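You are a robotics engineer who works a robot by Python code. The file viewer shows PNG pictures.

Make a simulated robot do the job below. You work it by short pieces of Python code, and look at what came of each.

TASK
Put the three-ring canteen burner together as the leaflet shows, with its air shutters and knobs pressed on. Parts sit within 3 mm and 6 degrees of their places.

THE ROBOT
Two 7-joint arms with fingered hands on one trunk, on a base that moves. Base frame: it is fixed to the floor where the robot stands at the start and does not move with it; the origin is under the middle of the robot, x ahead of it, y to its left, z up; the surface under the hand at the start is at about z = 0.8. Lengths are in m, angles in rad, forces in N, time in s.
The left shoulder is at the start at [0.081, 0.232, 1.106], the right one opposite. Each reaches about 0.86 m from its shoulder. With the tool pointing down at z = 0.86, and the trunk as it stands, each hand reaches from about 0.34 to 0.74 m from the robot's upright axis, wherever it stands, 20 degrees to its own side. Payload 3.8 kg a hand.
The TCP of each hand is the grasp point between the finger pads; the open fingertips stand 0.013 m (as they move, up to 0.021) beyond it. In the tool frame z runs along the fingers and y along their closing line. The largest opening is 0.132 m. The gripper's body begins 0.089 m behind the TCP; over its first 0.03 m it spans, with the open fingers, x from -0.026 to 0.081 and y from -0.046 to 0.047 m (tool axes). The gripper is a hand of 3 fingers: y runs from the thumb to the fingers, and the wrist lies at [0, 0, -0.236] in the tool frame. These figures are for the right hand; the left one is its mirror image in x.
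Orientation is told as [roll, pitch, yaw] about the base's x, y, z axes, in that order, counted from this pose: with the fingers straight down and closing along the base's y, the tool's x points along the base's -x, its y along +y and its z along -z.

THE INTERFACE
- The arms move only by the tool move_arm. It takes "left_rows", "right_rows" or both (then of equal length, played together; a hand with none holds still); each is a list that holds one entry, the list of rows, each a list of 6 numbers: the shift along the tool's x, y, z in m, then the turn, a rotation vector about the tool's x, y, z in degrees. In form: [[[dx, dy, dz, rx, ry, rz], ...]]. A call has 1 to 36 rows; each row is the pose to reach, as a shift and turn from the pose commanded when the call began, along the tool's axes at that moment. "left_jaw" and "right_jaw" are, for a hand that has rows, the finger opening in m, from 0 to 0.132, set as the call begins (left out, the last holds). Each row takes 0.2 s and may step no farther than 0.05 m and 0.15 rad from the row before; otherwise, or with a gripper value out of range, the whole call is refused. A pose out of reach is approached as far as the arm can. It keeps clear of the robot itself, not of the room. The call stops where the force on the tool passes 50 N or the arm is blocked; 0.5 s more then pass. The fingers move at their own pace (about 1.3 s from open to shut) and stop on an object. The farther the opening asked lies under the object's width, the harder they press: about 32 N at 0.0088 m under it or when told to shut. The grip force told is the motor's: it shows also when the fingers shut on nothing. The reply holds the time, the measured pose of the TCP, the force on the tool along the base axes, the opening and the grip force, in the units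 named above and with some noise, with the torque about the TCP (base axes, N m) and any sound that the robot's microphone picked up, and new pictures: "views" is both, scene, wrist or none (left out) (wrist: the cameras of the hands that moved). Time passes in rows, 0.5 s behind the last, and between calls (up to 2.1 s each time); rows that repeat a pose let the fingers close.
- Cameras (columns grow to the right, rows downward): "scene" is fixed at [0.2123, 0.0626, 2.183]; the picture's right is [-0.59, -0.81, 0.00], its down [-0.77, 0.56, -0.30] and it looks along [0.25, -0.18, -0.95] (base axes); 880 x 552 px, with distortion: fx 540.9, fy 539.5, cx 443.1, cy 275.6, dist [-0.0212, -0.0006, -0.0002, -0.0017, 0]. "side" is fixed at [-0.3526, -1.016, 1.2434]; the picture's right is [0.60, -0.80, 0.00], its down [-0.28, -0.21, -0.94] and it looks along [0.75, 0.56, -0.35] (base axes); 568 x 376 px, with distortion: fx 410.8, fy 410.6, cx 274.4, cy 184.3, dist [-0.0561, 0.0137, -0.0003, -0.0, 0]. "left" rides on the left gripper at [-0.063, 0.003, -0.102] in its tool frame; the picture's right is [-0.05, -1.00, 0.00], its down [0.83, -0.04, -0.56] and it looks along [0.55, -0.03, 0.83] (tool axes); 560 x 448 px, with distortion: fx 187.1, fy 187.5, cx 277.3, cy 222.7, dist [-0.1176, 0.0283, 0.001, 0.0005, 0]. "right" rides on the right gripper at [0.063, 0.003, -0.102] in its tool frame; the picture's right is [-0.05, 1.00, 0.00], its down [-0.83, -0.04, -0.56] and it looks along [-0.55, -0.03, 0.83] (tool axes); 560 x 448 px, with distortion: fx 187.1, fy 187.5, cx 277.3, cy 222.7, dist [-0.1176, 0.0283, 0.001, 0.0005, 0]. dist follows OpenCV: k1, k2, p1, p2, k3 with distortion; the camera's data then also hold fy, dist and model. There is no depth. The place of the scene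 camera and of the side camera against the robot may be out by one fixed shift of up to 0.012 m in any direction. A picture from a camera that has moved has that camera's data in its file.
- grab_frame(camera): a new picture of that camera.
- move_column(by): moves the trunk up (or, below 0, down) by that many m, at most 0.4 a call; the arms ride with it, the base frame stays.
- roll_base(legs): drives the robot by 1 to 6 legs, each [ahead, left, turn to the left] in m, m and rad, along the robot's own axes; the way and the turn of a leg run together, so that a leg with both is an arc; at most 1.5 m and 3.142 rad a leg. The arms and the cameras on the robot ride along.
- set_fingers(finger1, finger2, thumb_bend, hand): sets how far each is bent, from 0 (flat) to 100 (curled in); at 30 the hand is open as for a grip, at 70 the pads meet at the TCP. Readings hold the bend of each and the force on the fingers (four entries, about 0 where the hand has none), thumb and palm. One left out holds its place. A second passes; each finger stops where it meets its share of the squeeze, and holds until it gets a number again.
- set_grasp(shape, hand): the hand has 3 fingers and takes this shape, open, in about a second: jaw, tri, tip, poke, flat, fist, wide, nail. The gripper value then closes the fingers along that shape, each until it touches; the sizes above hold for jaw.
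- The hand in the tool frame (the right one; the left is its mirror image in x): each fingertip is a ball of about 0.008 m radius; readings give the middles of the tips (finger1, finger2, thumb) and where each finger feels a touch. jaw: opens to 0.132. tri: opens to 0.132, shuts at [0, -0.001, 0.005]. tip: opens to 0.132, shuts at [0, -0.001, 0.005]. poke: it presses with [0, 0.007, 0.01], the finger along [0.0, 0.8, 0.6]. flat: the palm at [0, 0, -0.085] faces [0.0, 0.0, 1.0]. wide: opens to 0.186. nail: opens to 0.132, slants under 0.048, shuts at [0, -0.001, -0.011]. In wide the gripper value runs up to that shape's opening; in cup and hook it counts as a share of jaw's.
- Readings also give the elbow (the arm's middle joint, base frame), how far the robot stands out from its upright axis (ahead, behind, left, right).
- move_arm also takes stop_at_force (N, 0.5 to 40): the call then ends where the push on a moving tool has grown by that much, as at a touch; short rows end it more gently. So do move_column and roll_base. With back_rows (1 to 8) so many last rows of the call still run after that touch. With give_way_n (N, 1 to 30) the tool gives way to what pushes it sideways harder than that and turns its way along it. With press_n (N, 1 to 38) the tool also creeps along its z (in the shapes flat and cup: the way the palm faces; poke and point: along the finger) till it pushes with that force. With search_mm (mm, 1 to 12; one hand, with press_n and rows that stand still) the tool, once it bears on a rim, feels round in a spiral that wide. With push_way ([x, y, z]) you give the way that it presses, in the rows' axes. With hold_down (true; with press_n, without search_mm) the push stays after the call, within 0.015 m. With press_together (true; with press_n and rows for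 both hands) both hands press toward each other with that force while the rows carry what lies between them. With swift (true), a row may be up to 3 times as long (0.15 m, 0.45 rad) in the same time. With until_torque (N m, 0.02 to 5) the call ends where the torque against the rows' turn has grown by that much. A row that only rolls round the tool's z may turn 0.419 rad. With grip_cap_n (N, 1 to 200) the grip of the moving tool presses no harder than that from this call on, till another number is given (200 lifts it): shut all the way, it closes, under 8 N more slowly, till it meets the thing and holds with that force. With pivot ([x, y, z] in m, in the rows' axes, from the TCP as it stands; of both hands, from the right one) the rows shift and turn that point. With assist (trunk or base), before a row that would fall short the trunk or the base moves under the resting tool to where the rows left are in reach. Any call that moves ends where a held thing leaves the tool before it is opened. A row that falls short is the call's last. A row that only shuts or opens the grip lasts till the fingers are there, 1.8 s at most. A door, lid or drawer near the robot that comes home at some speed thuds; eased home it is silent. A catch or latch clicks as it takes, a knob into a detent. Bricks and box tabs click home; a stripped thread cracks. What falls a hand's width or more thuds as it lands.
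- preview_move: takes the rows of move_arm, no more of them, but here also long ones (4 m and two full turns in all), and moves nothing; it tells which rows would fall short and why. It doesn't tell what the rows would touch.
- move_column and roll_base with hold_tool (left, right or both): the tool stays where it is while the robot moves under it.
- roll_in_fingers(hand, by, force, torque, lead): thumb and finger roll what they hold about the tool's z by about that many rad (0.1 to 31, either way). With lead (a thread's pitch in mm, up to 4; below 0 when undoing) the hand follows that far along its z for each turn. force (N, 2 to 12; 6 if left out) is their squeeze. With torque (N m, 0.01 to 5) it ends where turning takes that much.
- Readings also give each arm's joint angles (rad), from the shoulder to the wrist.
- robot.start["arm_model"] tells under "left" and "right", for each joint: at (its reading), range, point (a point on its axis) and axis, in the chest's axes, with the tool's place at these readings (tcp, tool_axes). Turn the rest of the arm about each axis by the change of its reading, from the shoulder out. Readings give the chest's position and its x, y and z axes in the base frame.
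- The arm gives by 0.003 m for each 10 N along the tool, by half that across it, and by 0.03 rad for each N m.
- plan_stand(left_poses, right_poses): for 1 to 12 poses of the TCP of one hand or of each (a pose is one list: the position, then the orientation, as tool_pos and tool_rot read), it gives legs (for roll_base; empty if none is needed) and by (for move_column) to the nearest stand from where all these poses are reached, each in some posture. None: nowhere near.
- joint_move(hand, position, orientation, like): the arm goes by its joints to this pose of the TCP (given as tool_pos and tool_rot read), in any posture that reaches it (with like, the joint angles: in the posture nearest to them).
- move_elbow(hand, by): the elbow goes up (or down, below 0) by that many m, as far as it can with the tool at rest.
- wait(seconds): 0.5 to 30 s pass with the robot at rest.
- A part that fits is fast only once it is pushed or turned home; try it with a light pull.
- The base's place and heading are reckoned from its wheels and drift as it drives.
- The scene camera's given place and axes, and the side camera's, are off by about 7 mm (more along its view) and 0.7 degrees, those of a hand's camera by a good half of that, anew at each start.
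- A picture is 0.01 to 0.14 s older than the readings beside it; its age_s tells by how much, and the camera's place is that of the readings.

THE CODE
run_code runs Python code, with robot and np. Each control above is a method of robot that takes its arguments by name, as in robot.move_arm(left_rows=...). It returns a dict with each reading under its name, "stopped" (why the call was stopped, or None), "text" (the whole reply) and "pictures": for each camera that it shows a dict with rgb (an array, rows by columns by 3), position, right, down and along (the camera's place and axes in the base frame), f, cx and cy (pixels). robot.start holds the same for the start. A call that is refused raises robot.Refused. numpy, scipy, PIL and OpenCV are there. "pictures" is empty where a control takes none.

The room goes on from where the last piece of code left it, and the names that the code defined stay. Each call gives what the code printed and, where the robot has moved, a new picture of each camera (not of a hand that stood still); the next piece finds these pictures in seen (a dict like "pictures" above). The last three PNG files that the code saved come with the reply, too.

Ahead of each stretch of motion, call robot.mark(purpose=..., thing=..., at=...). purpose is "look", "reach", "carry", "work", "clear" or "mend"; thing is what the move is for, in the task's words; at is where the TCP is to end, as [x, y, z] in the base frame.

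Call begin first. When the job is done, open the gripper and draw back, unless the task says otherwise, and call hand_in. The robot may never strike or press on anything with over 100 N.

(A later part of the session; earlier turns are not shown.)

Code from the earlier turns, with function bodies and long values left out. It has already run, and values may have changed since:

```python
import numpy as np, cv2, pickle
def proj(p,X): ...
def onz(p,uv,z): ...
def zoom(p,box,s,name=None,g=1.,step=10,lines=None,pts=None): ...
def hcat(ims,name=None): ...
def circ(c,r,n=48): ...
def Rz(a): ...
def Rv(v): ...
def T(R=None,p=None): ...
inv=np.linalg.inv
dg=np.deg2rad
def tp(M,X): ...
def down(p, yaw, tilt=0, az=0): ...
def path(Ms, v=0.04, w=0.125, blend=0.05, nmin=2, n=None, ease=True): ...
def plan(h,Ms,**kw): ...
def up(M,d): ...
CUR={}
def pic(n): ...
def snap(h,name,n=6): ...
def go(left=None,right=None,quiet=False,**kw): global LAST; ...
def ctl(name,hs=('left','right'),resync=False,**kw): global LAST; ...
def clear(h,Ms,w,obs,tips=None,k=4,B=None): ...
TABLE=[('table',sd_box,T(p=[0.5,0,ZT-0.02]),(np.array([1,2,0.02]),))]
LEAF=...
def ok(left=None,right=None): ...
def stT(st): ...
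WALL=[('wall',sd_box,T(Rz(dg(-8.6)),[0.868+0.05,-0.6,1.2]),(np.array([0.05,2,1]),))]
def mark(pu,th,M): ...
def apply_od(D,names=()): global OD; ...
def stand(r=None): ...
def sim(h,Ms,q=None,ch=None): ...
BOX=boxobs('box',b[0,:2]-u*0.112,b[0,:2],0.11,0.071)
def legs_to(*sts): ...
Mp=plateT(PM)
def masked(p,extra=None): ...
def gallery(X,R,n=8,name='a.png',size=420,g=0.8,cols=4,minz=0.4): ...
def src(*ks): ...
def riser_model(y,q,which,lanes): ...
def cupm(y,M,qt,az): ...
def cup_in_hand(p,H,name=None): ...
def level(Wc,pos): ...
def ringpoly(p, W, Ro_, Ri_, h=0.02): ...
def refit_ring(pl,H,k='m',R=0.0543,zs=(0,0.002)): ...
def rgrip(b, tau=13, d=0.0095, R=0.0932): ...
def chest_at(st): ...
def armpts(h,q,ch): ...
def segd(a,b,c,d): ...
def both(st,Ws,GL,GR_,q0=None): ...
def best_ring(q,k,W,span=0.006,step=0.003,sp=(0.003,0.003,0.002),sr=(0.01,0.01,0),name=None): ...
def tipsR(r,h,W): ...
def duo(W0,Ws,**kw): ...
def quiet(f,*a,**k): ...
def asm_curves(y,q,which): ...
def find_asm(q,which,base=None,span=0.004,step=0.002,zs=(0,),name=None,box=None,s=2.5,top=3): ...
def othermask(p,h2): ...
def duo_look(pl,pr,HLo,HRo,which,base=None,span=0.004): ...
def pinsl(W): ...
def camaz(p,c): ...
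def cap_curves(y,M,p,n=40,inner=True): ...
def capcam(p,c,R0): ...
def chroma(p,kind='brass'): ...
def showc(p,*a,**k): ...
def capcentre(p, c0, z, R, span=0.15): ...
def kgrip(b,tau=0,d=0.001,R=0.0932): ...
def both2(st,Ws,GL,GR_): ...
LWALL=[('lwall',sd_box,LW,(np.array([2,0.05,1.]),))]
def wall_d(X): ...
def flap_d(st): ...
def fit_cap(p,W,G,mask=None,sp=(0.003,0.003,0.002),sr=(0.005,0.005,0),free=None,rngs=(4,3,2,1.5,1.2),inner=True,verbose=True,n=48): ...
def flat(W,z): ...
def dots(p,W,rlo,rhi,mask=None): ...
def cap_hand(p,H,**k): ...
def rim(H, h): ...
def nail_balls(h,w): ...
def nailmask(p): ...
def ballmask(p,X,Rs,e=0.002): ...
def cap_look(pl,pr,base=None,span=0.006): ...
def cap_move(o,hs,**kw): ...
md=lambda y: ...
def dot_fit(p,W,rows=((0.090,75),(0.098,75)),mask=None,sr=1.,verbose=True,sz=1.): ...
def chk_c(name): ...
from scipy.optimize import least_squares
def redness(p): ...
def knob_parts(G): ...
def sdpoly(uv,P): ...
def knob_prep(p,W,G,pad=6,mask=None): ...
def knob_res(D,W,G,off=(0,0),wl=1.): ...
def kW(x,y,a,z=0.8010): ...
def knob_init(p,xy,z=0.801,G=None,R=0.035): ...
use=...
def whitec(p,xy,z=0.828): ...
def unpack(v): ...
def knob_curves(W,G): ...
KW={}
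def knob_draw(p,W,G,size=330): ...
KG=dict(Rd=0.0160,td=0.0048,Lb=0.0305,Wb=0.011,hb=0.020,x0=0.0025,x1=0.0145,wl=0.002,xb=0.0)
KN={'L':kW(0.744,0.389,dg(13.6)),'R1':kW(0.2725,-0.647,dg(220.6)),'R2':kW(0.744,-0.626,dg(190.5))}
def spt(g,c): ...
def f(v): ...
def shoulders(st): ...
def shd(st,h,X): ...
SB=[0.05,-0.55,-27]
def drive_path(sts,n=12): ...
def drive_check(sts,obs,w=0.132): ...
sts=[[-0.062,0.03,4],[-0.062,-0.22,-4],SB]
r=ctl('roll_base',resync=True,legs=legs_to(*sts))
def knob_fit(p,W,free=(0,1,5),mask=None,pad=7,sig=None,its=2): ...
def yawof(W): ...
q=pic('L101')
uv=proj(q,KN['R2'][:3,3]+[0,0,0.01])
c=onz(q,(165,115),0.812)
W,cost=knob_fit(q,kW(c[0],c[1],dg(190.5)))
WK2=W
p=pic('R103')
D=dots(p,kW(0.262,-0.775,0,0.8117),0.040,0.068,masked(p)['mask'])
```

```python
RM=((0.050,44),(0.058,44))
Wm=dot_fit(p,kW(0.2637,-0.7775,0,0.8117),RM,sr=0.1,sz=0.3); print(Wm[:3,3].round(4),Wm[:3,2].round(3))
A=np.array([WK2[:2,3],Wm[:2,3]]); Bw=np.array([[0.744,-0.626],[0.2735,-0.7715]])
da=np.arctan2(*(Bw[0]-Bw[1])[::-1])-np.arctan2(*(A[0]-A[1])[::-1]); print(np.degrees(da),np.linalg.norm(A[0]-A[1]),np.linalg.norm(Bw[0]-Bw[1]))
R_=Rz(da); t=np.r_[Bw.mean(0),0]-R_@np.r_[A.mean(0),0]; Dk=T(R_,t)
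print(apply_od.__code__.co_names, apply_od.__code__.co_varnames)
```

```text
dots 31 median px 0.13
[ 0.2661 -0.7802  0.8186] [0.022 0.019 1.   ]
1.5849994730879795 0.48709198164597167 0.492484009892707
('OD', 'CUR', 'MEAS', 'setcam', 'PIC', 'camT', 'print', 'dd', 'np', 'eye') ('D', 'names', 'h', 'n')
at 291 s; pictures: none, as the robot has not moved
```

```python
Wm=dot_fit(p,kW(0.2637,-0.7775,0,0.8117),RM,sr=0.0003,sz=0.00002); print(Wm[:3,3].round(4),Wm[:3,2].round(3))
A=np.array([WK2[:2,3],Wm[:2,3]])
da=np.arctan2(*(Bw[0]-Bw[1])[::-1])-np.arctan2(*(A[0]-A[1])[::-1]); print(np.degrees(da),np.linalg.norm(A[0]-A[1]))
R_=Rz(da); t=np.r_[Bw.mean(0),0]-R_@np.r_[A.mean(0),0]; Dk=T(R_,t)
apply_od(Dk,('R103','L101')); WK2=Dk@WK2; Wm=Dk@Wm
print(stand(),WK2[:3,3].round(4),yawof(WK2),Wm[:3,3].round(4))
print(CUR['left'][:3,3].round(4),CUR['right'][:3,3].round(4),tp(CUR['left'],np.array([[-1,0,0]]))-CUR['left'][:3,3])
# left: which yaw branch suits the stems?
SM=[-0.03,0.08,10]
for psi in (-8.6,171.4,-188.6):
    Ms=path([CUR['left'],down([0.744,-0.626,0.85],10.5)]); q1_,e,_=sim('left',Ms)
    Wp=stT(stand())@inv(stT(SM))
    st_=tp(Mp,np.array([[-0.187,0,0.10]]))[0]
    mid=[Wp@down(st_,a) for a in np.linspace(10.5+37,psi,8)]
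    print(psi,sim('left',path([Ms[-1]]+mid),q=q1_))
print(robot.start['arm_model']['left'] if False else [j['range'] for j in robot.start['arm_model']['left']['joints']] if 'joints' in robot.start['arm_model']['left'] else robot.start['arm_model']['left'].keys())
```

```text
dots 31 median px 0.42
[ 0.2638 -0.7775  0.8117] [ 0.    -0.001  1.   ]
1.9698295089570257 0.4885894763638292
OD [-34.73   2.05   0.     0.     0.     1.75]
[  0.0548  -0.5523 -27.243 ] [ 0.7421 -0.6266  0.801 ] -169.28106215001063 [ 0.2754 -0.7709  0.8117]
[ 0.6608 -0.7546  0.9503] [ 0.4801 -0.8661  0.956 ] [[ 0.9844 -0.176  -0.0007]]
-8.6 (array([ 1.88,  0.89, -1.24,  2.06, -1.48,  1.58, -0.31]), np.float64(0.0), array([ 0.55, -0.4 ,  1.15]))
171.4 (array([ 1.97,  0.92, -1.35,  2.07, -1.44,  1.49,  2.82]), np.float64(0.0), array([ 0.54, -0.4 ,  1.17]))
-188.6 (array([ 1.86,  0.95, -1.2 ,  2.23, -1.51,  1.58, -2.98]), np.float64(0.1131), array([ 0.54, -0.4 ,  1.07]))
dict_keys(['at', 'range', 'point', 'axis', 'slides', 'tcp', 'tool_axes'])
at 291 s; pictures: none, as the robot has not moved
```

```python
print(robot.start['arm_model']['left']['range']); print(robot.start['arm_model']['right']['range'])
gallery(tp(Mp,np.array([[-0.187,0,0.06]]))[0],0.06,8,'a.png',size=460,g=0.8)
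```

```text
[[-1.15192, 2.96706], [-0.40143, 2.56563], [-2.56563, 2.56563], [0.03491, 2.51327], [-2.86234, 2.86234], [-2.00713, 2.00713], [-3.00197, 3.00197]]
[[-1.15192, 2.96706], [-0.40143, 2.56563], [-2.56563, 2.56563], [0.03491, 2.51327], [-2.86234, 2.86234], [-2.00713, 2.00713], [-3.00197, 3.00197]]
at 291 s; pictures: a.png
```

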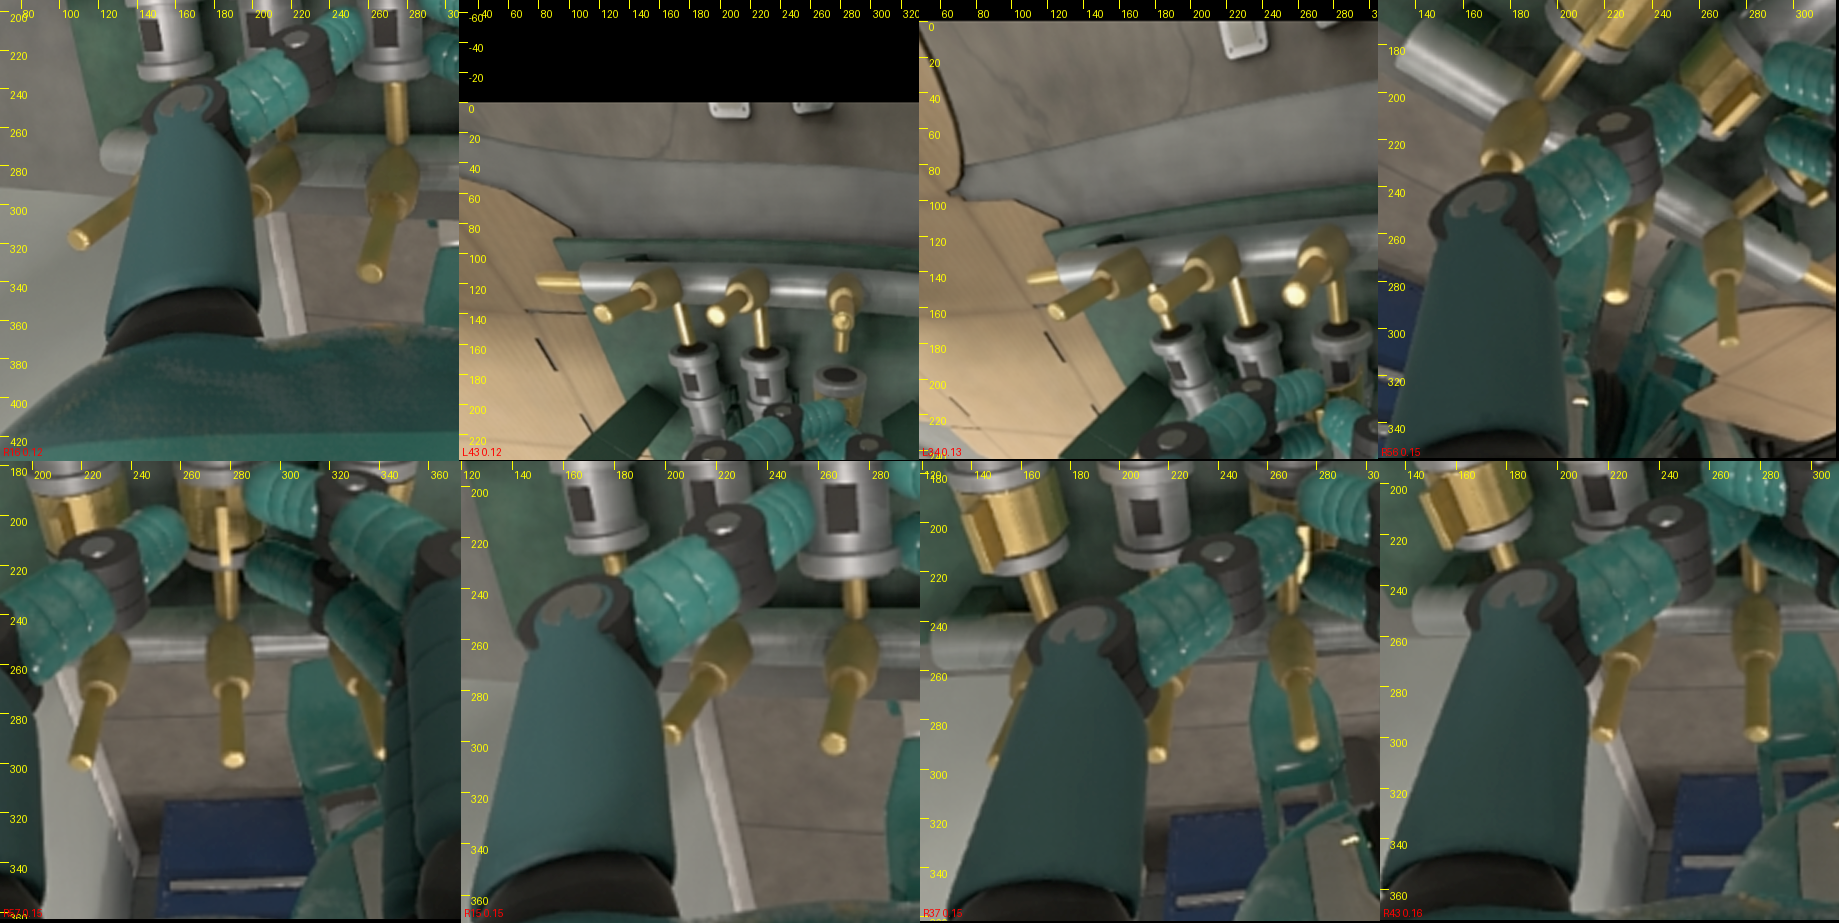

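```python
HL=down([WK2[0,3],WK2[1,3],0.848],10.7); HR=down([0.2745,-0.7712,0.848],20)
ml=[down([0.725,-0.655,0.905],5),down([0.7415,-0.6275,0.872],10.7),HL]
mr=[down([0.33,-0.797,0.925],20),down([0.277,-0.7725,0.88],20),HR]
rr=plan('right',mr,v=0.035); ll=plan('left',ml,n=len(rr))
print(len(rr),len(ll),clear('left',ll,0.10,BOX+WALL+TABLE),clear('right',rr,0.132,TABLE))
ok(ll,rr)
mark('reach','middle brass cap and red knob',HR)
r=go(left=ll,right=rr,left_jaw=0.026)
p=snap('right','R104'); q=snap('left','L102')
WK2,cost=knob_fit(q,WK2,mask=masked(q)['mask']); print(WK2[:3,3].round(4),yawof(WK2),cost)
Wm=dot_fit(p,kW(0.2745,-0.7712,0,0.8117),RM,sr=0.3,sz=0.3); print(Wm[:3,3].round(4),Wm[:3,2].round(3))
Wm2,y_,im=fit_cap(p,Wm,dict(Ro=0.064,Ri=0.044,t=0.007),free=dict(Ro=0.002,Ri=0.002,t=0.002),sp=(0.0002,0.0002,0.0002)); print({k:round(y_[k],4) for k in('Ro','Ri','t')})
hcat([knob_draw(q,WK2,KG,600),im],'a.png')
```

```text
10 10 [('table', 33.0), ('wall', 38.6), ('box', 62.5)] [('table', 33.1)]
every row is in reach
t=293.3 stopped: None
  left pos [0.7582, -0.6546, 0.8492] rot [0.0, 0.0, 0.155] F [-0.4, 0.1, -0.4] M [0.04, -0.03, 0.0] w 0.0219 g 0.1
     q [1.763, 0.862, -1.316, 0.965, -1.538, 1.484, -0.428] elbow [0.5706, -0.4241, 1.1088] ff [0.0, 0.0, 0.0, 0.0, 0.0, 0.1]
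  right pos [0.2858, -0.7828, 0.8479] rot [0.006, 0.0, 0.319] F [-0.2, 0.0, 0.1] M [0.0, -0.02, -0.01] w 0.1317 g 0.0
     q [1.63, 0.934, -1.239, 2.443, -1.703, 1.58, 2.606] elbow [0.1929, -1.0687, 1.0815] ff [0.0, 0.0, 0.0, 0.0, 0.1, 0.0]
  > left joints allow a turn about the tool's z of: [2.443, -3.316]
  > right joints allow a turn about the tool's z of: [0.349, -5.585]
     meas [ 0.7432 -0.6283  0.8488] minus goal [ 1.06 -1.7   0.81 -0.01  0.03 -0.13] 
     meas [ 0.2752 -0.7722  0.8475] minus goal [ 0.75 -0.97 -0.5   0.31  0.14  0.07] 
[ 0.7426 -0.6245  0.801 ] -169.9686427068267 6.044070505422061
dots 88 median px 0.41
[ 0.275  -0.7709  0.8087] [-0.069 -0.034  0.997]
Ro=0.0642(0.0002) Ri=0.0439(0.0002) t=0.0064(0.0007) k0=0.0001(0.0002) k1=0.0000(0.0001) k2=0.0000(0.0002) k3=-0.0019(0.0044) k4=0.0030(0.0045)
  n 91 median px 0.47 in 0.7px 0.73
{'Ro': np.float64(0.0642), 'Ri': np.float64(0.0439), 't': np.float64(0.0064)}
at 293 s; pictures: scene, right, left, side, a.png
```

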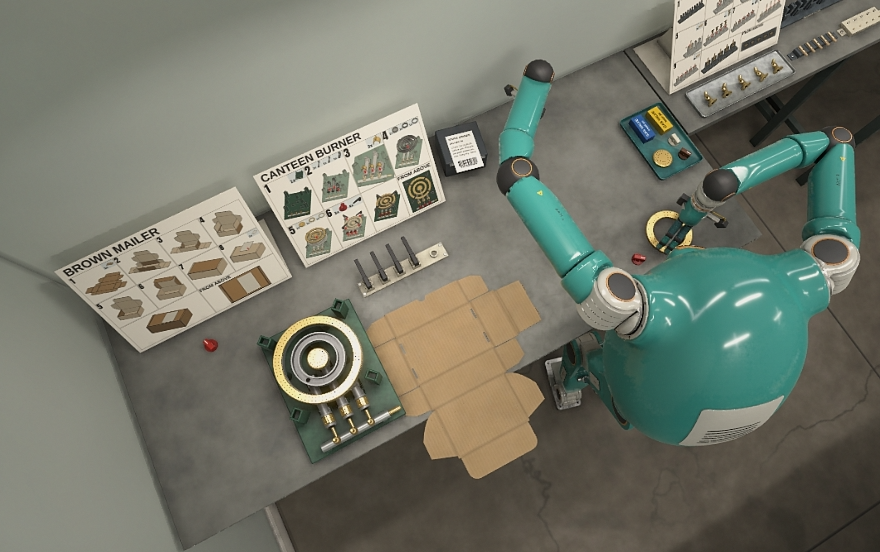

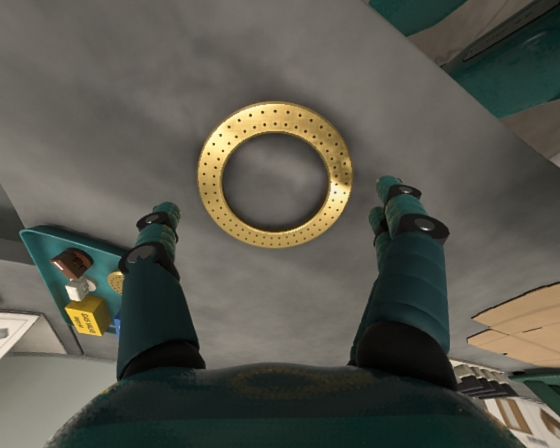

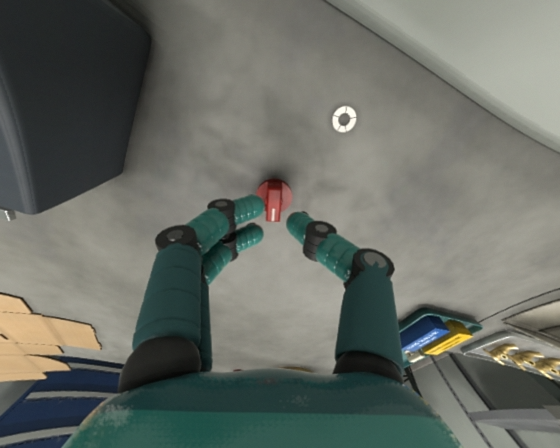

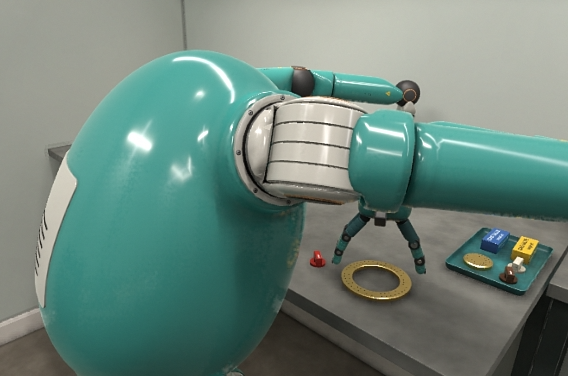

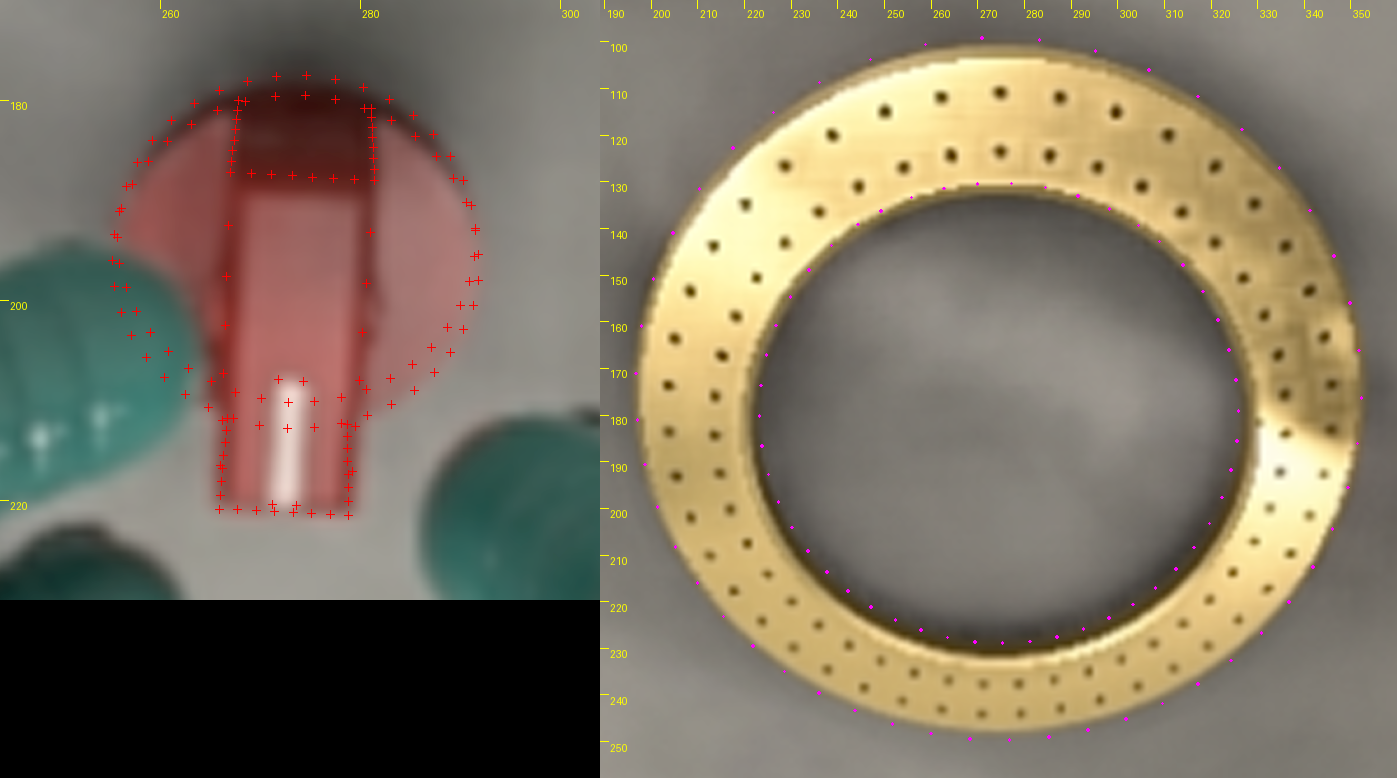

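```python
D=dots(p,kW(0.275,-0.7709,0,0.8107),0.046,0.0615,masked(p)['mask'])
for lo,hi in((0.046,0.054),(0.054,0.062)):
    k=(D[:,2]>lo)&(D[:,2]<hi); a=np.sort(D[k,3]); print(k.sum(),D[k,2].mean().round(4),np.diff(a).round(1))
zoom(q,(245,165,305,235),14,name='a.png',g=0.8,step=5)
```

```text
43 0.05 [8.6 8.6 8.6 8.7 8.5 8.6 8.6 8.7 8.5 8.5 8.4 8.4 8.3 8.5 8.4 8.3 8.2 8.4 8.2 8.2 8.1 8.1 8.3 8.2 8.1 8.1 8.2 8.3 8.1 8.2 8.4 8.2 8.2 8.3 8.3 8.2 8.5 8.2 8.6 8.3 8.6 8.5]
44 0.0579 [8.7 8.6 8.5 8.6 8.6 8.7 8.5 8.5 8.6 8.4 8.5 8.5 8.4 8.3 8.4 8.2 8.2 8.2 8.3 8.2 8.3 8.2 8.1 8.2 8.3 8.2 8.1 8.3 8.1 8.4 8.4 8.2 8.2 8.4 8.1 8.5 3.2 5.1 8.3 8.4 8.5 8.5 8.4]
at 293 s; pictures: a.png
```

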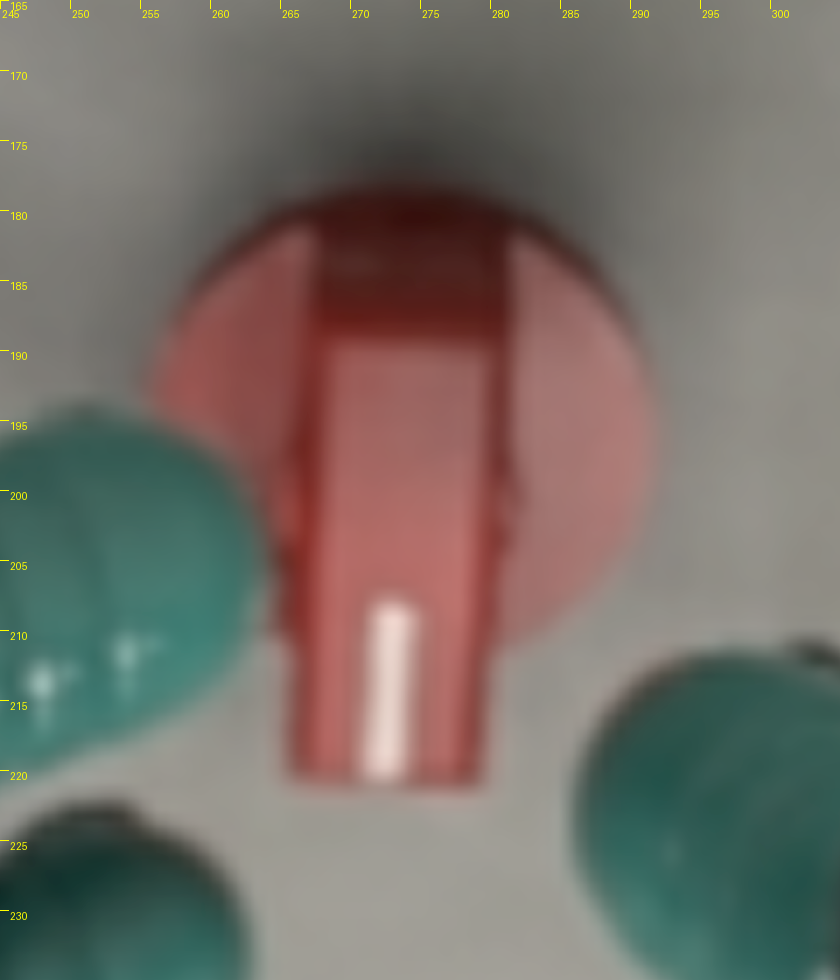

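```python
RM=((0.050,43),(0.058,43))
Wm=dot_fit(p,kW(0.275,-0.7709,0,0.8107),RM,sr=0.3,sz=0.3); print(Wm[:3,3].round(4),Wm[:3,2].round(3), 'in tool',(inv(p['tool'])@Wm)[:3,3].round(4))
def knob_parts(G):
    a=np.linspace(0,2*np.pi,40,endpoint=False); c=G.get('ch',0.001)
    disc=np.array([[G['Rd']*np.cos(t),G['Rd']*np.sin(t),z] for t in a for z in (0,G['td'])])
    bar=np.array([[G['xb']+sx*G['Lb']/2,sy*G['Wb']/2,z] for sx in(-1,1) for sy in(-1,1) for z in (G['td'],G['hb']-c)]+[[G['xb']+sx*(G['Lb']/2-c),sy*(G['Wb']/2-c),G['hb']] for sx in(-1,1) for sy in(-1,1)])
    line=np.array([[x,sy*G['wl']/2,G['hb']] for x in(G['x0'],G['x1']) for sy in(-1,1)])
    return disc,bar,line
KW['R2','L102']=WK2; KW['R2','L101']=inv(np.eye(4))@kW(0.7421,-0.6266,dg(190.7))
use2=use+[('R2','L102'),('R2','L101')]
keys=['Rd','td','Lb','Wb','hb','x0','x1']
Ds=[knob_prep(pic(n),KW[k,n],KG,8,masked(pic(n))['mask'] if n=='L102' else None) for k,n in use2]
def f(v):
    G=unpack(v); o=[]
    for i,(k,n) in enumerate(use2):
        w=v[len(keys)+4*i:len(keys)+4*i+4]
        o.append(knob_res(Ds[i],KW[k,n]@T(Rz(dg(w[3])),w[:3]*1e-3),G)); o.append([w[3]*0.1,w[2]*0.5])
    return np.concatenate(o)
v=np.zeros(len(keys)+4*len(use2))
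for it in range(2):
    s=least_squares(f,v,loss='soft_l1',f_scale=0.3,max_nfev=12); v=s.x
    for D in Ds: D.pop('lev',None)
G=unpack(v); print({k:round(x*1e3,2) for k,x in G.items()},s.cost, v[len(keys):].reshape(-1,4)[:,2].round(1))
KG=G
WK2,cost=knob_fit(q,WK2,free=(0,1,2,5),mask=masked(q)['mask'],sig=[9,9,3,9]); print(WK2[:3,3].round(4),yawof(WK2),cost)
knob_draw(q,WK2,KG,700).save('a.png')
```

```text
dots 87 median px 0.06
[ 0.2761 -0.7701  0.8107] [0.001 0.006 1.   ] in tool [-0.0018  0.0005  0.0373]
{'Rd': np.float64(16.03), 'td': np.float64(5.24), 'Lb': np.float64(31.01), 'Wb': np.float64(12.23), 'hb': np.float64(20.91), 'x0': np.float64(2.11), 'x1': np.float64(14.37), 'wl': 2.0, 'xb': 0.0} 39.15838957199602 [ 5.3  0.9  0.4 -0.3 -1.2 -2.3 -2.   0.5 -0.2 -0.4  2.8 -0.5  1.4  0.1]
[ 0.7434 -0.6243  0.8027] -169.2874235631546 2.2786213994271622
at 293 s; pictures: a.png
```

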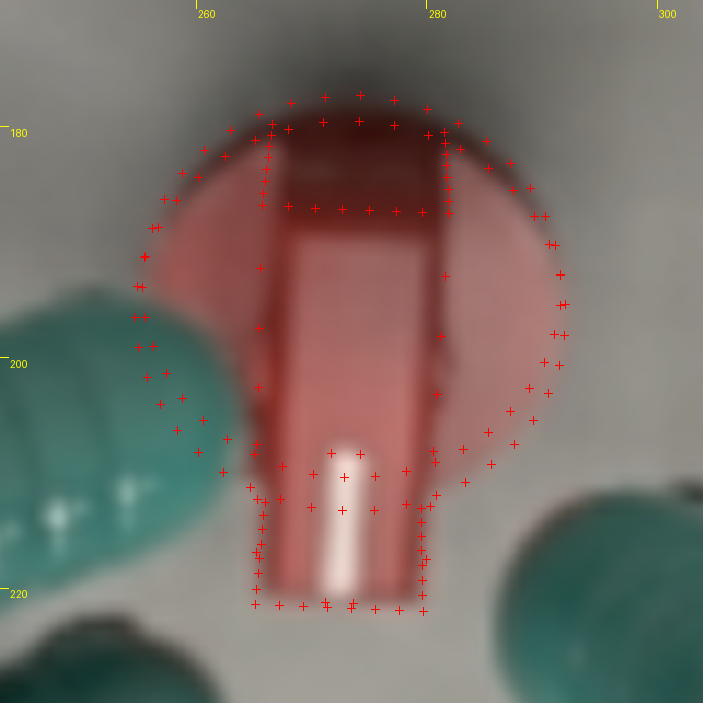

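```python
F=kW(0.7434,-0.6243,dg(190.7),0)
def loc(uv,z): return (tp(inv(F),onz(q,np.array(uv)-0.5,z)[None])[0,:2]*1e3).round(2)
for z in (0.819,0.821,0.823):
    print(z,'top near',loc((274,189.3),z),'far',loc((272.4,221.0),z),'left',loc((267.7,205),z),'right',loc((278.9,205),z),'white',loc((273.1,207.9),z),loc((272.3,220.6),z))
for z in (0.803,0.805,0.807):
    print(z,'disc R',loc((292.1,196),z),'L',loc((255.3,193.5),z),'nearL',loc((267,181.2),z),'nearR',loc((281.5,181.8),z),'farR',loc((280.3,211.2),z))
print('bottom near',loc((274,178.2),0.801))
```

```text
0.819 top near [-12.62  -0.26] far [16.66 -0.52] left [ 1.36 -4.86] right [0.93 4.25] white [ 3.84 -0.37] [16.25 -0.62]
0.821 top near [-13.48  -0.26] far [15.36 -0.52] left [ 0.29 -4.79] right [-0.13  4.18] white [ 2.73 -0.37] [14.96 -0.62]
0.823 top near [-14.34  -0.26] far [14.06 -0.52] left [-0.78 -4.72] right [-1.2   4.11] white [ 1.62 -0.37] [13.67 -0.62]
0.803 disc R [-0.11 16.  ] L [ -1.   -16.53] nearL [-12.84  -6.46] nearR [-12.87   5.84] farR [15.87  6.43]
0.805 disc R [-1.04 15.78] L [ -1.93 -16.31] nearL [-13.61  -6.38] nearR [-13.64   5.76] farR [14.72  6.34]
0.807 disc R [-1.98 15.57] L [ -2.85 -16.1 ] nearL [-14.37  -6.3 ] nearR [-14.41   5.68] farR [13.57  6.25]
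bottom near [-15.03  -0.64]
at 293 s; pictures: none, as the robot has not moved
```

```python
GL=down([0.7427,-0.6241,0.8215],10.5); GR=down([0.2760,-0.7702,0.8160],20)
ll=path([CUR['left'],down([0.7427,-0.6241,0.838],10.5),GL],n=6); rr=path([CUR['right'],down([0.2760,-0.7702,0.835],20),GR],n=6)
for k in range(1,7): ll.append(GL); rr.append(up(GR,-0.001*k))
mark('reach','middle brass cap and red knob',GR)
r=go(left=ll,right=rr,stop_at_force=6)
print(r['right_fingertips'],r.get('right_touch'),r['left_fingertips'])
p=snap('right','R105'); q=snap('left','L103')
Wm=dot_fit(p,kW(0.2761,-0.7701,0,0.8107),RM,sr=0.3,sz=0.3); print(Wm[:3,3].round(4),Wm[:3,2].round(3), 'in tool',(inv(p['tool'])@Wm)[:3,3].round(4))
W,cost=knob_fit(q,WK2,free=(0,1,2,5),mask=masked(q)['mask'],sig=[9,9,3,9]); print(W[:3,3].round(4),yawof(W),cost,(inv(q['tool'])@W)[:3,3].round(4))
hcat([zoom(q,(215,165,335,255),7,g=0.8),zoom(p,(140,100,420,310),3)],'a.png')
```

```text
t=296.3 stopped: None
  left pos [0.7592, -0.6507, 0.8212] rot [0.0, 0.0, 0.155] F [-0.3, 0.4, 0.4] M [0.02, 0.01, 0.0] w 0.0258 g 0.1
     q [1.721, 0.848, -1.323, 0.949, -1.55, 1.44, -0.438] elbow [0.5693, -0.4253, 1.097] ff [0.0, 0.0, 0.1, 0.0, 0.0, 0.1]
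  right pos [0.2867, -0.7823, 0.8116] rot [0.004, -0.001, 0.319] F [0.0, -1.4, 5.3] M [-0.06, -0.02, -0.03] w 0.1317 g 0.1
     q [1.559, 0.904, -1.302, 2.41, -1.827, 1.557, 2.588] elbow [0.1911, -1.0645, 1.0601] ff [1.3, 1.2, 0.0, 0.1, 2.7, 0.0]
  > left joints allow a turn about the tool's z of: [2.443, -3.316]
  > right joints allow a turn about the tool's z of: [0.524, -5.76]
     meas [ 0.7435 -0.6258  0.8221] minus goal [ 0.76 -1.68  0.64 -0.04  0.03  0.1 ] 
     meas [ 0.2761 -0.7707  0.8112] minus goal [ 0.06 -0.49  1.18  0.28  0.06  0.06] 
[[0.0121, 0.0742, 0.0051], [-0.012, 0.0742, 0.0055], [0.0003, -0.0757, 0.005]] [[0.0121, 0.0746, 0.0132], [-0.012, 0.0742, 0.0119], [0.0004, -0.0759, 0.0106]] [[-0.0113, 0.0216, 0.0059], [0.0119, 0.0216, 0.0048], [0.0, -0.0224, 0.0041]]
dots 87 median px 0.06
[ 0.2757 -0.7701  0.8089] [0.003 0.003 1.   ] in tool [0.0002 0.0001 0.0011]
[ 0.7436 -0.6254  0.8028] -171.25432101230317 4.564890697694093 [-0.0006 -0.0015  0.0187]
at 296 s; pictures: scene, right, left, side, a.png
```

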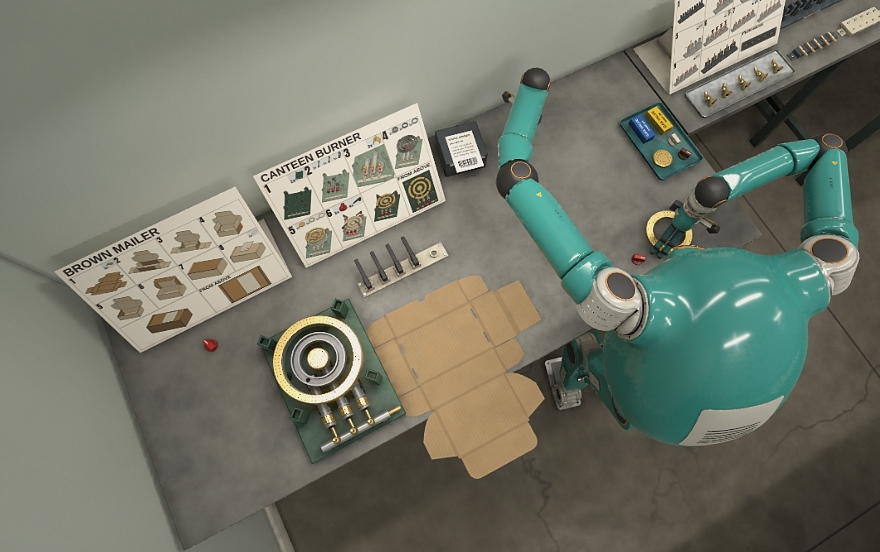

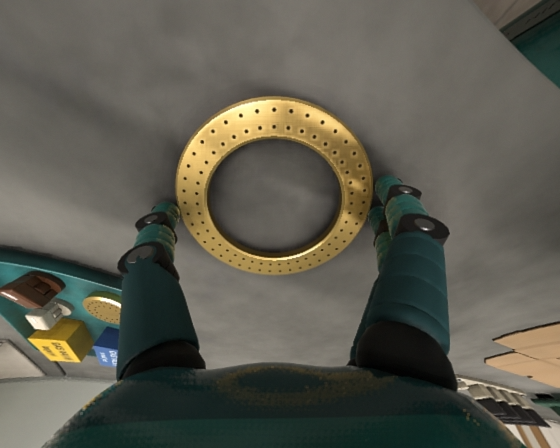

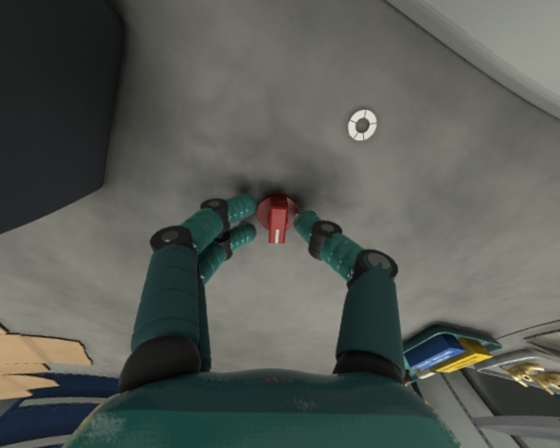

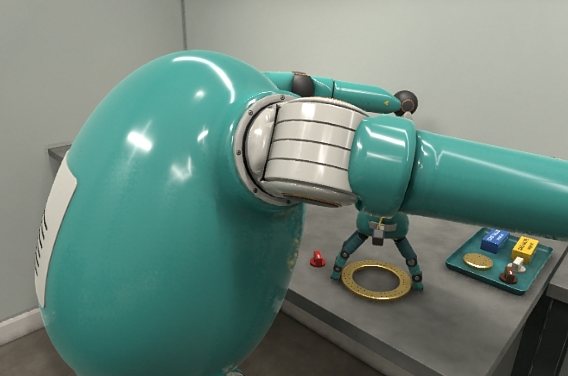

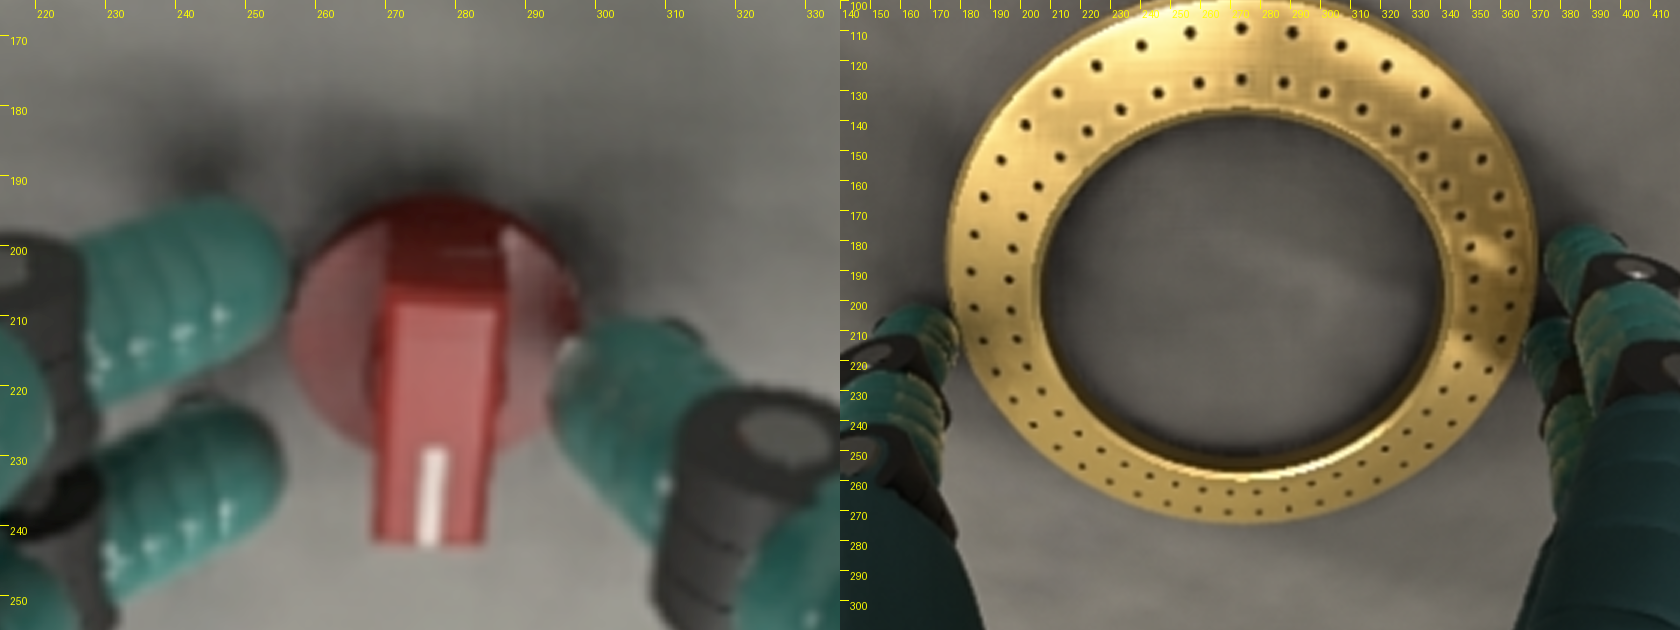

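```python
mark('reach','middle brass cap and red knob',CUR['right'])
r=go(left=[CUR['left']]*3,right=[CUR['right']]*3,left_jaw=0.0,right_jaw=0.10,grip_cap_n=24)
print(r['right_fingertips'],r.get('right_touch'),r['left_fingertips'],r.get('left_touch'))
p=snap('right','R106'); q=snap('left','L104')
Wm=dot_fit(p,Wm,RM,sr=0.3,sz=0.3); print(Wm[:3,3].round(4),Wm[:3,2].round(3), 'in tool',(inv(p['tool'])@Wm)[:3,3].round(4))
hcat([zoom(q,(215,165,335,255),7,g=0.8),zoom(p,(140,100,420,310),3)],'a.png')
```

```text
t=297.9 stopped: None
  left pos [0.7592, -0.6506, 0.821] rot [0.0, 0.0, 0.155] F [0.5, 1.0, -0.6] M [0.0, 0.01, 0.01] w 0.0084 g 23.8
     q [1.721, 0.848, -1.323, 0.949, -1.55, 1.44, -0.438] elbow [0.5693, -0.4253, 1.097] ff [11.7, 10.5, 0.1, 0.0, 22.5, 0.0]
  right pos [0.2887, -0.7827, 0.8113] rot [0.006, -0.002, 0.321] F [-0.1, 0.2, 6.4] M [-0.03, 0.0, 0.04] w 0.1166 g 23.9
     q [1.559, 0.904, -1.3, 2.41, -1.824, 1.557, 2.587] elbow [0.1911, -1.0645, 1.0601] ff [13.4, 13.0, 0.0, 0.0, 24.8, 0.0]
  > left joints allow a turn about the tool's z of: [2.443, -3.316]
  > right joints allow a turn about the tool's z of: [0.524, -5.76]
     meas [ 0.7435 -0.6257  0.8219] minus goal [ 0.75 -1.58  0.45 -0.04  0.03  0.1 ] 
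     meas [ 0.2769 -0.77    0.8119] minus goal [0.9  0.17 1.88 0.34 0.03 0.06] 
[[0.0121, 0.067, 0.0046], [-0.0124, 0.0667, 0.0059], [-0.0005, -0.0696, 0.0039]] [[0.0107, 0.063, 0.0057], [-0.0104, 0.0634, 0.0043], [0.0002, -0.0652, 0.0037]] [[-0.0122, 0.0107, 0.0045], [0.0116, 0.0112, 0.0049], [-0.0004, -0.0124, 0.003]] [[-0.0113, 0.0051, 0.0046], [0.0116, 0.0062, 0.0048], [-0.0007, -0.0078, 0.0034]]
dots 84 median px 0.06
[ 0.2753 -0.771   0.8082] [0.003 0.006 1.   ] in tool [ 0.001  -0.0005  0.0018]
at 298 s; pictures: scene, right, left, side, a.png
```

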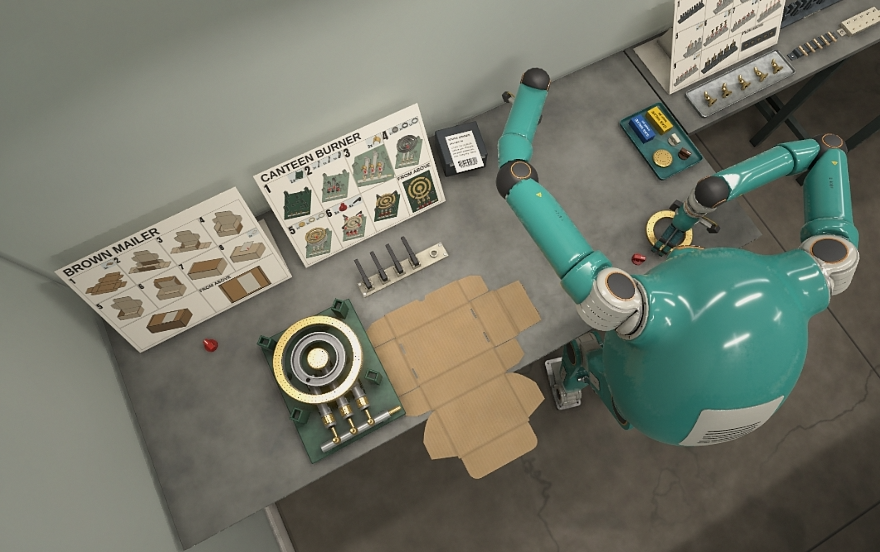

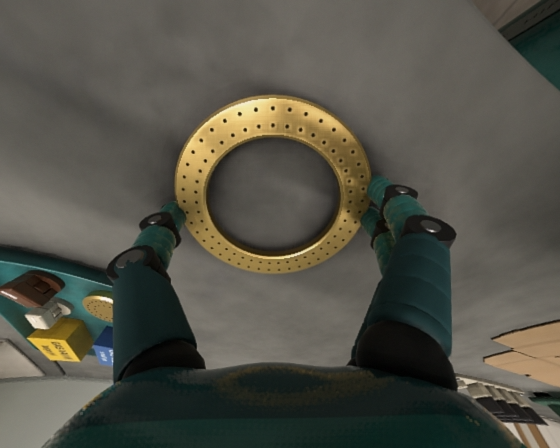

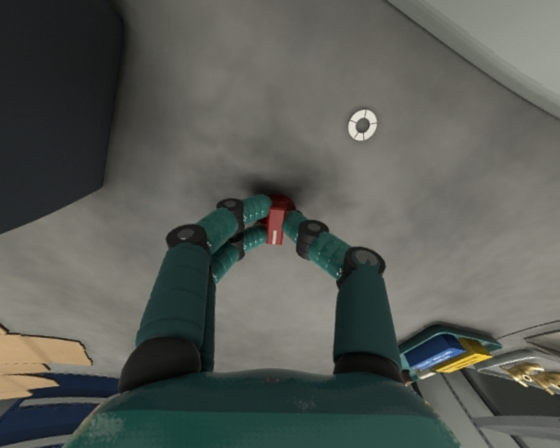

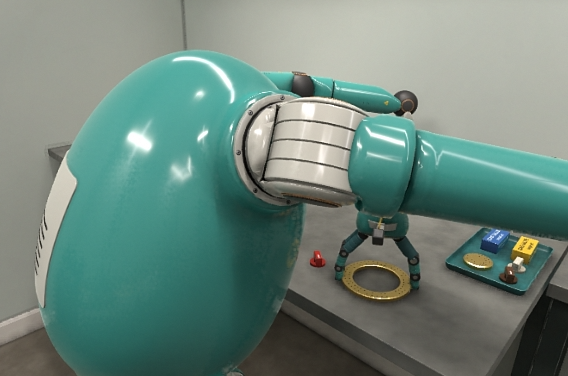

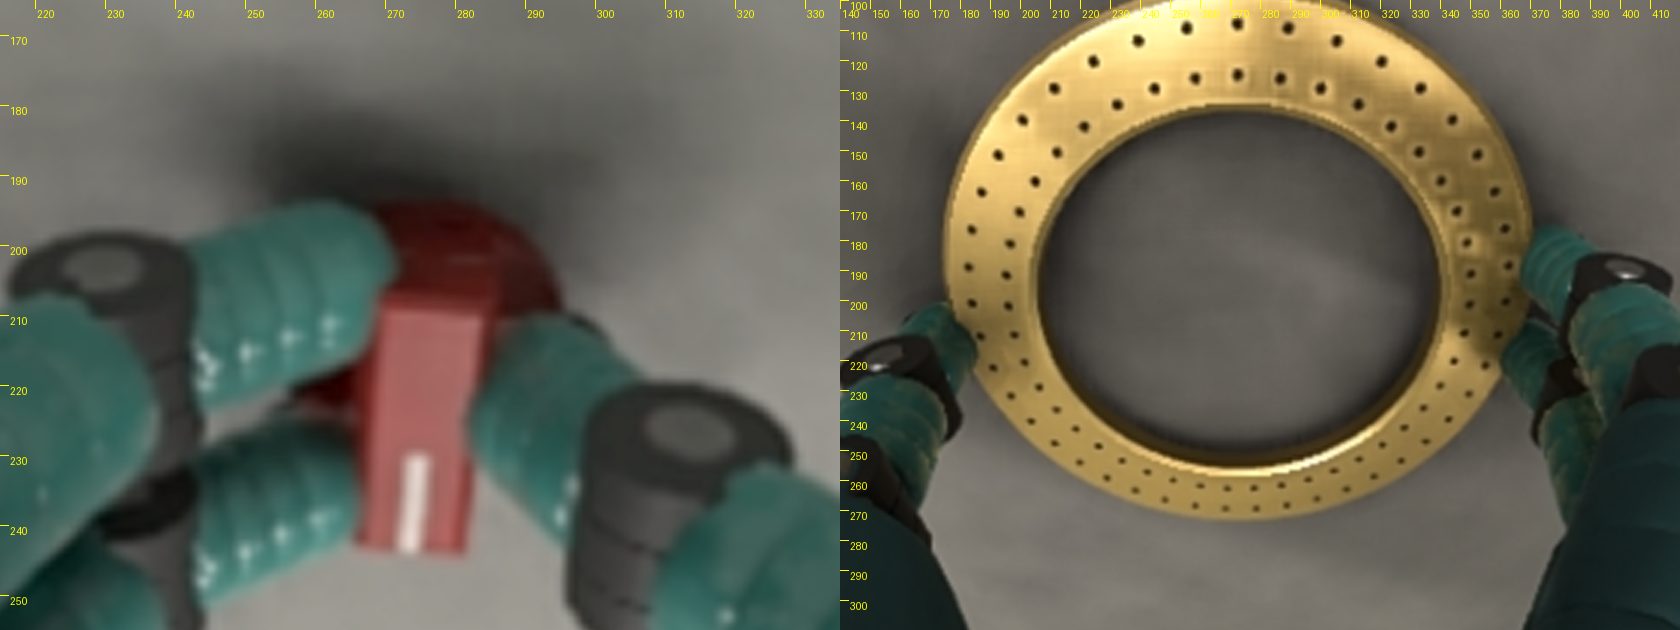

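```python
zs=[0.001,0.003,0.007,0.013,0.019,0.022]
mark('carry','middle brass cap and red knob',up(CUR['right'],0.022))
r=go(left=[up(CUR['left'],z*1.6) for z in zs],right=[up(CUR['right'],z) for z in zs])
print(r['right_fingertips'],r.get('right_touch'))
p=snap('right','R107'); q=snap('left','L105')
Wm=dot_fit(p,up(Wm,0.022),RM,sr=0.3,sz=0.3); print(Wm[:3,3].round(4),Wm[:3,2].round(3), 'in tool',(inv(p['tool'])@Wm)[:3,3].round(4))
hcat([zoom(q,(215,165,335,255),7,g=0.8),zoom(p,(140,80,420,290),3)],'a.png')
```

```text
t=299.5 stopped: None
  left pos [0.7587, -0.6513, 0.8562] rot [0.0, 0.0, 0.155] F [0.8, 0.2, -0.5] M [0.0, -0.03, 0.0] w 0.0084 g 24.1
     q [1.77, 0.874, -1.309, 0.974, -1.536, 1.497, -0.428] elbow [0.5685, -0.4203, 1.1131] ff [11.8, 10.5, 0.0, 0.1, 22.4, 0.0]
  right pos [0.2863, -0.7836, 0.8316] rot [0.004, 0.0, 0.321] F [-0.2, -0.1, -4.5] M [0.02, 0.02, 0.03] w 0.1166 g 23.5
     q [1.592, 0.92, -1.26, 2.431, -1.759, 1.58, 2.595] elbow [0.1901, -1.0687, 1.0709] ff [12.2, 12.1, 0.0, 0.1, 24.0, 0.0]
  > left joints allow a turn about the tool's z of: [2.443, -3.316]
  > right joints allow a turn about the tool's z of: [0.349, -5.585]
     meas [ 0.7423 -0.6268  0.8562] minus goal [-0.35 -2.7  -0.48  0.08  0.09  0.06] 
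     meas [ 0.2757 -0.7717  0.8314] minus goal [-0.31 -1.47 -0.57  0.21  0.11  0.12] 
[[0.0113, 0.066, 0.005], [-0.0124, 0.0667, 0.0059], [-0.0005, -0.0696, 0.0039]] [[0.0103, 0.0612, 0.0044], [-0.0096, 0.0622, 0.0037], [0.0016, -0.0643, 0.0038]]
dots 84 median px 0.05
[ 0.2752 -0.7711  0.8296] [ 0.003 -0.     1.   ] in tool [ 0.001  -0.0006  0.0024]
at 300 s; pictures: scene, right, left, side, a.png
```

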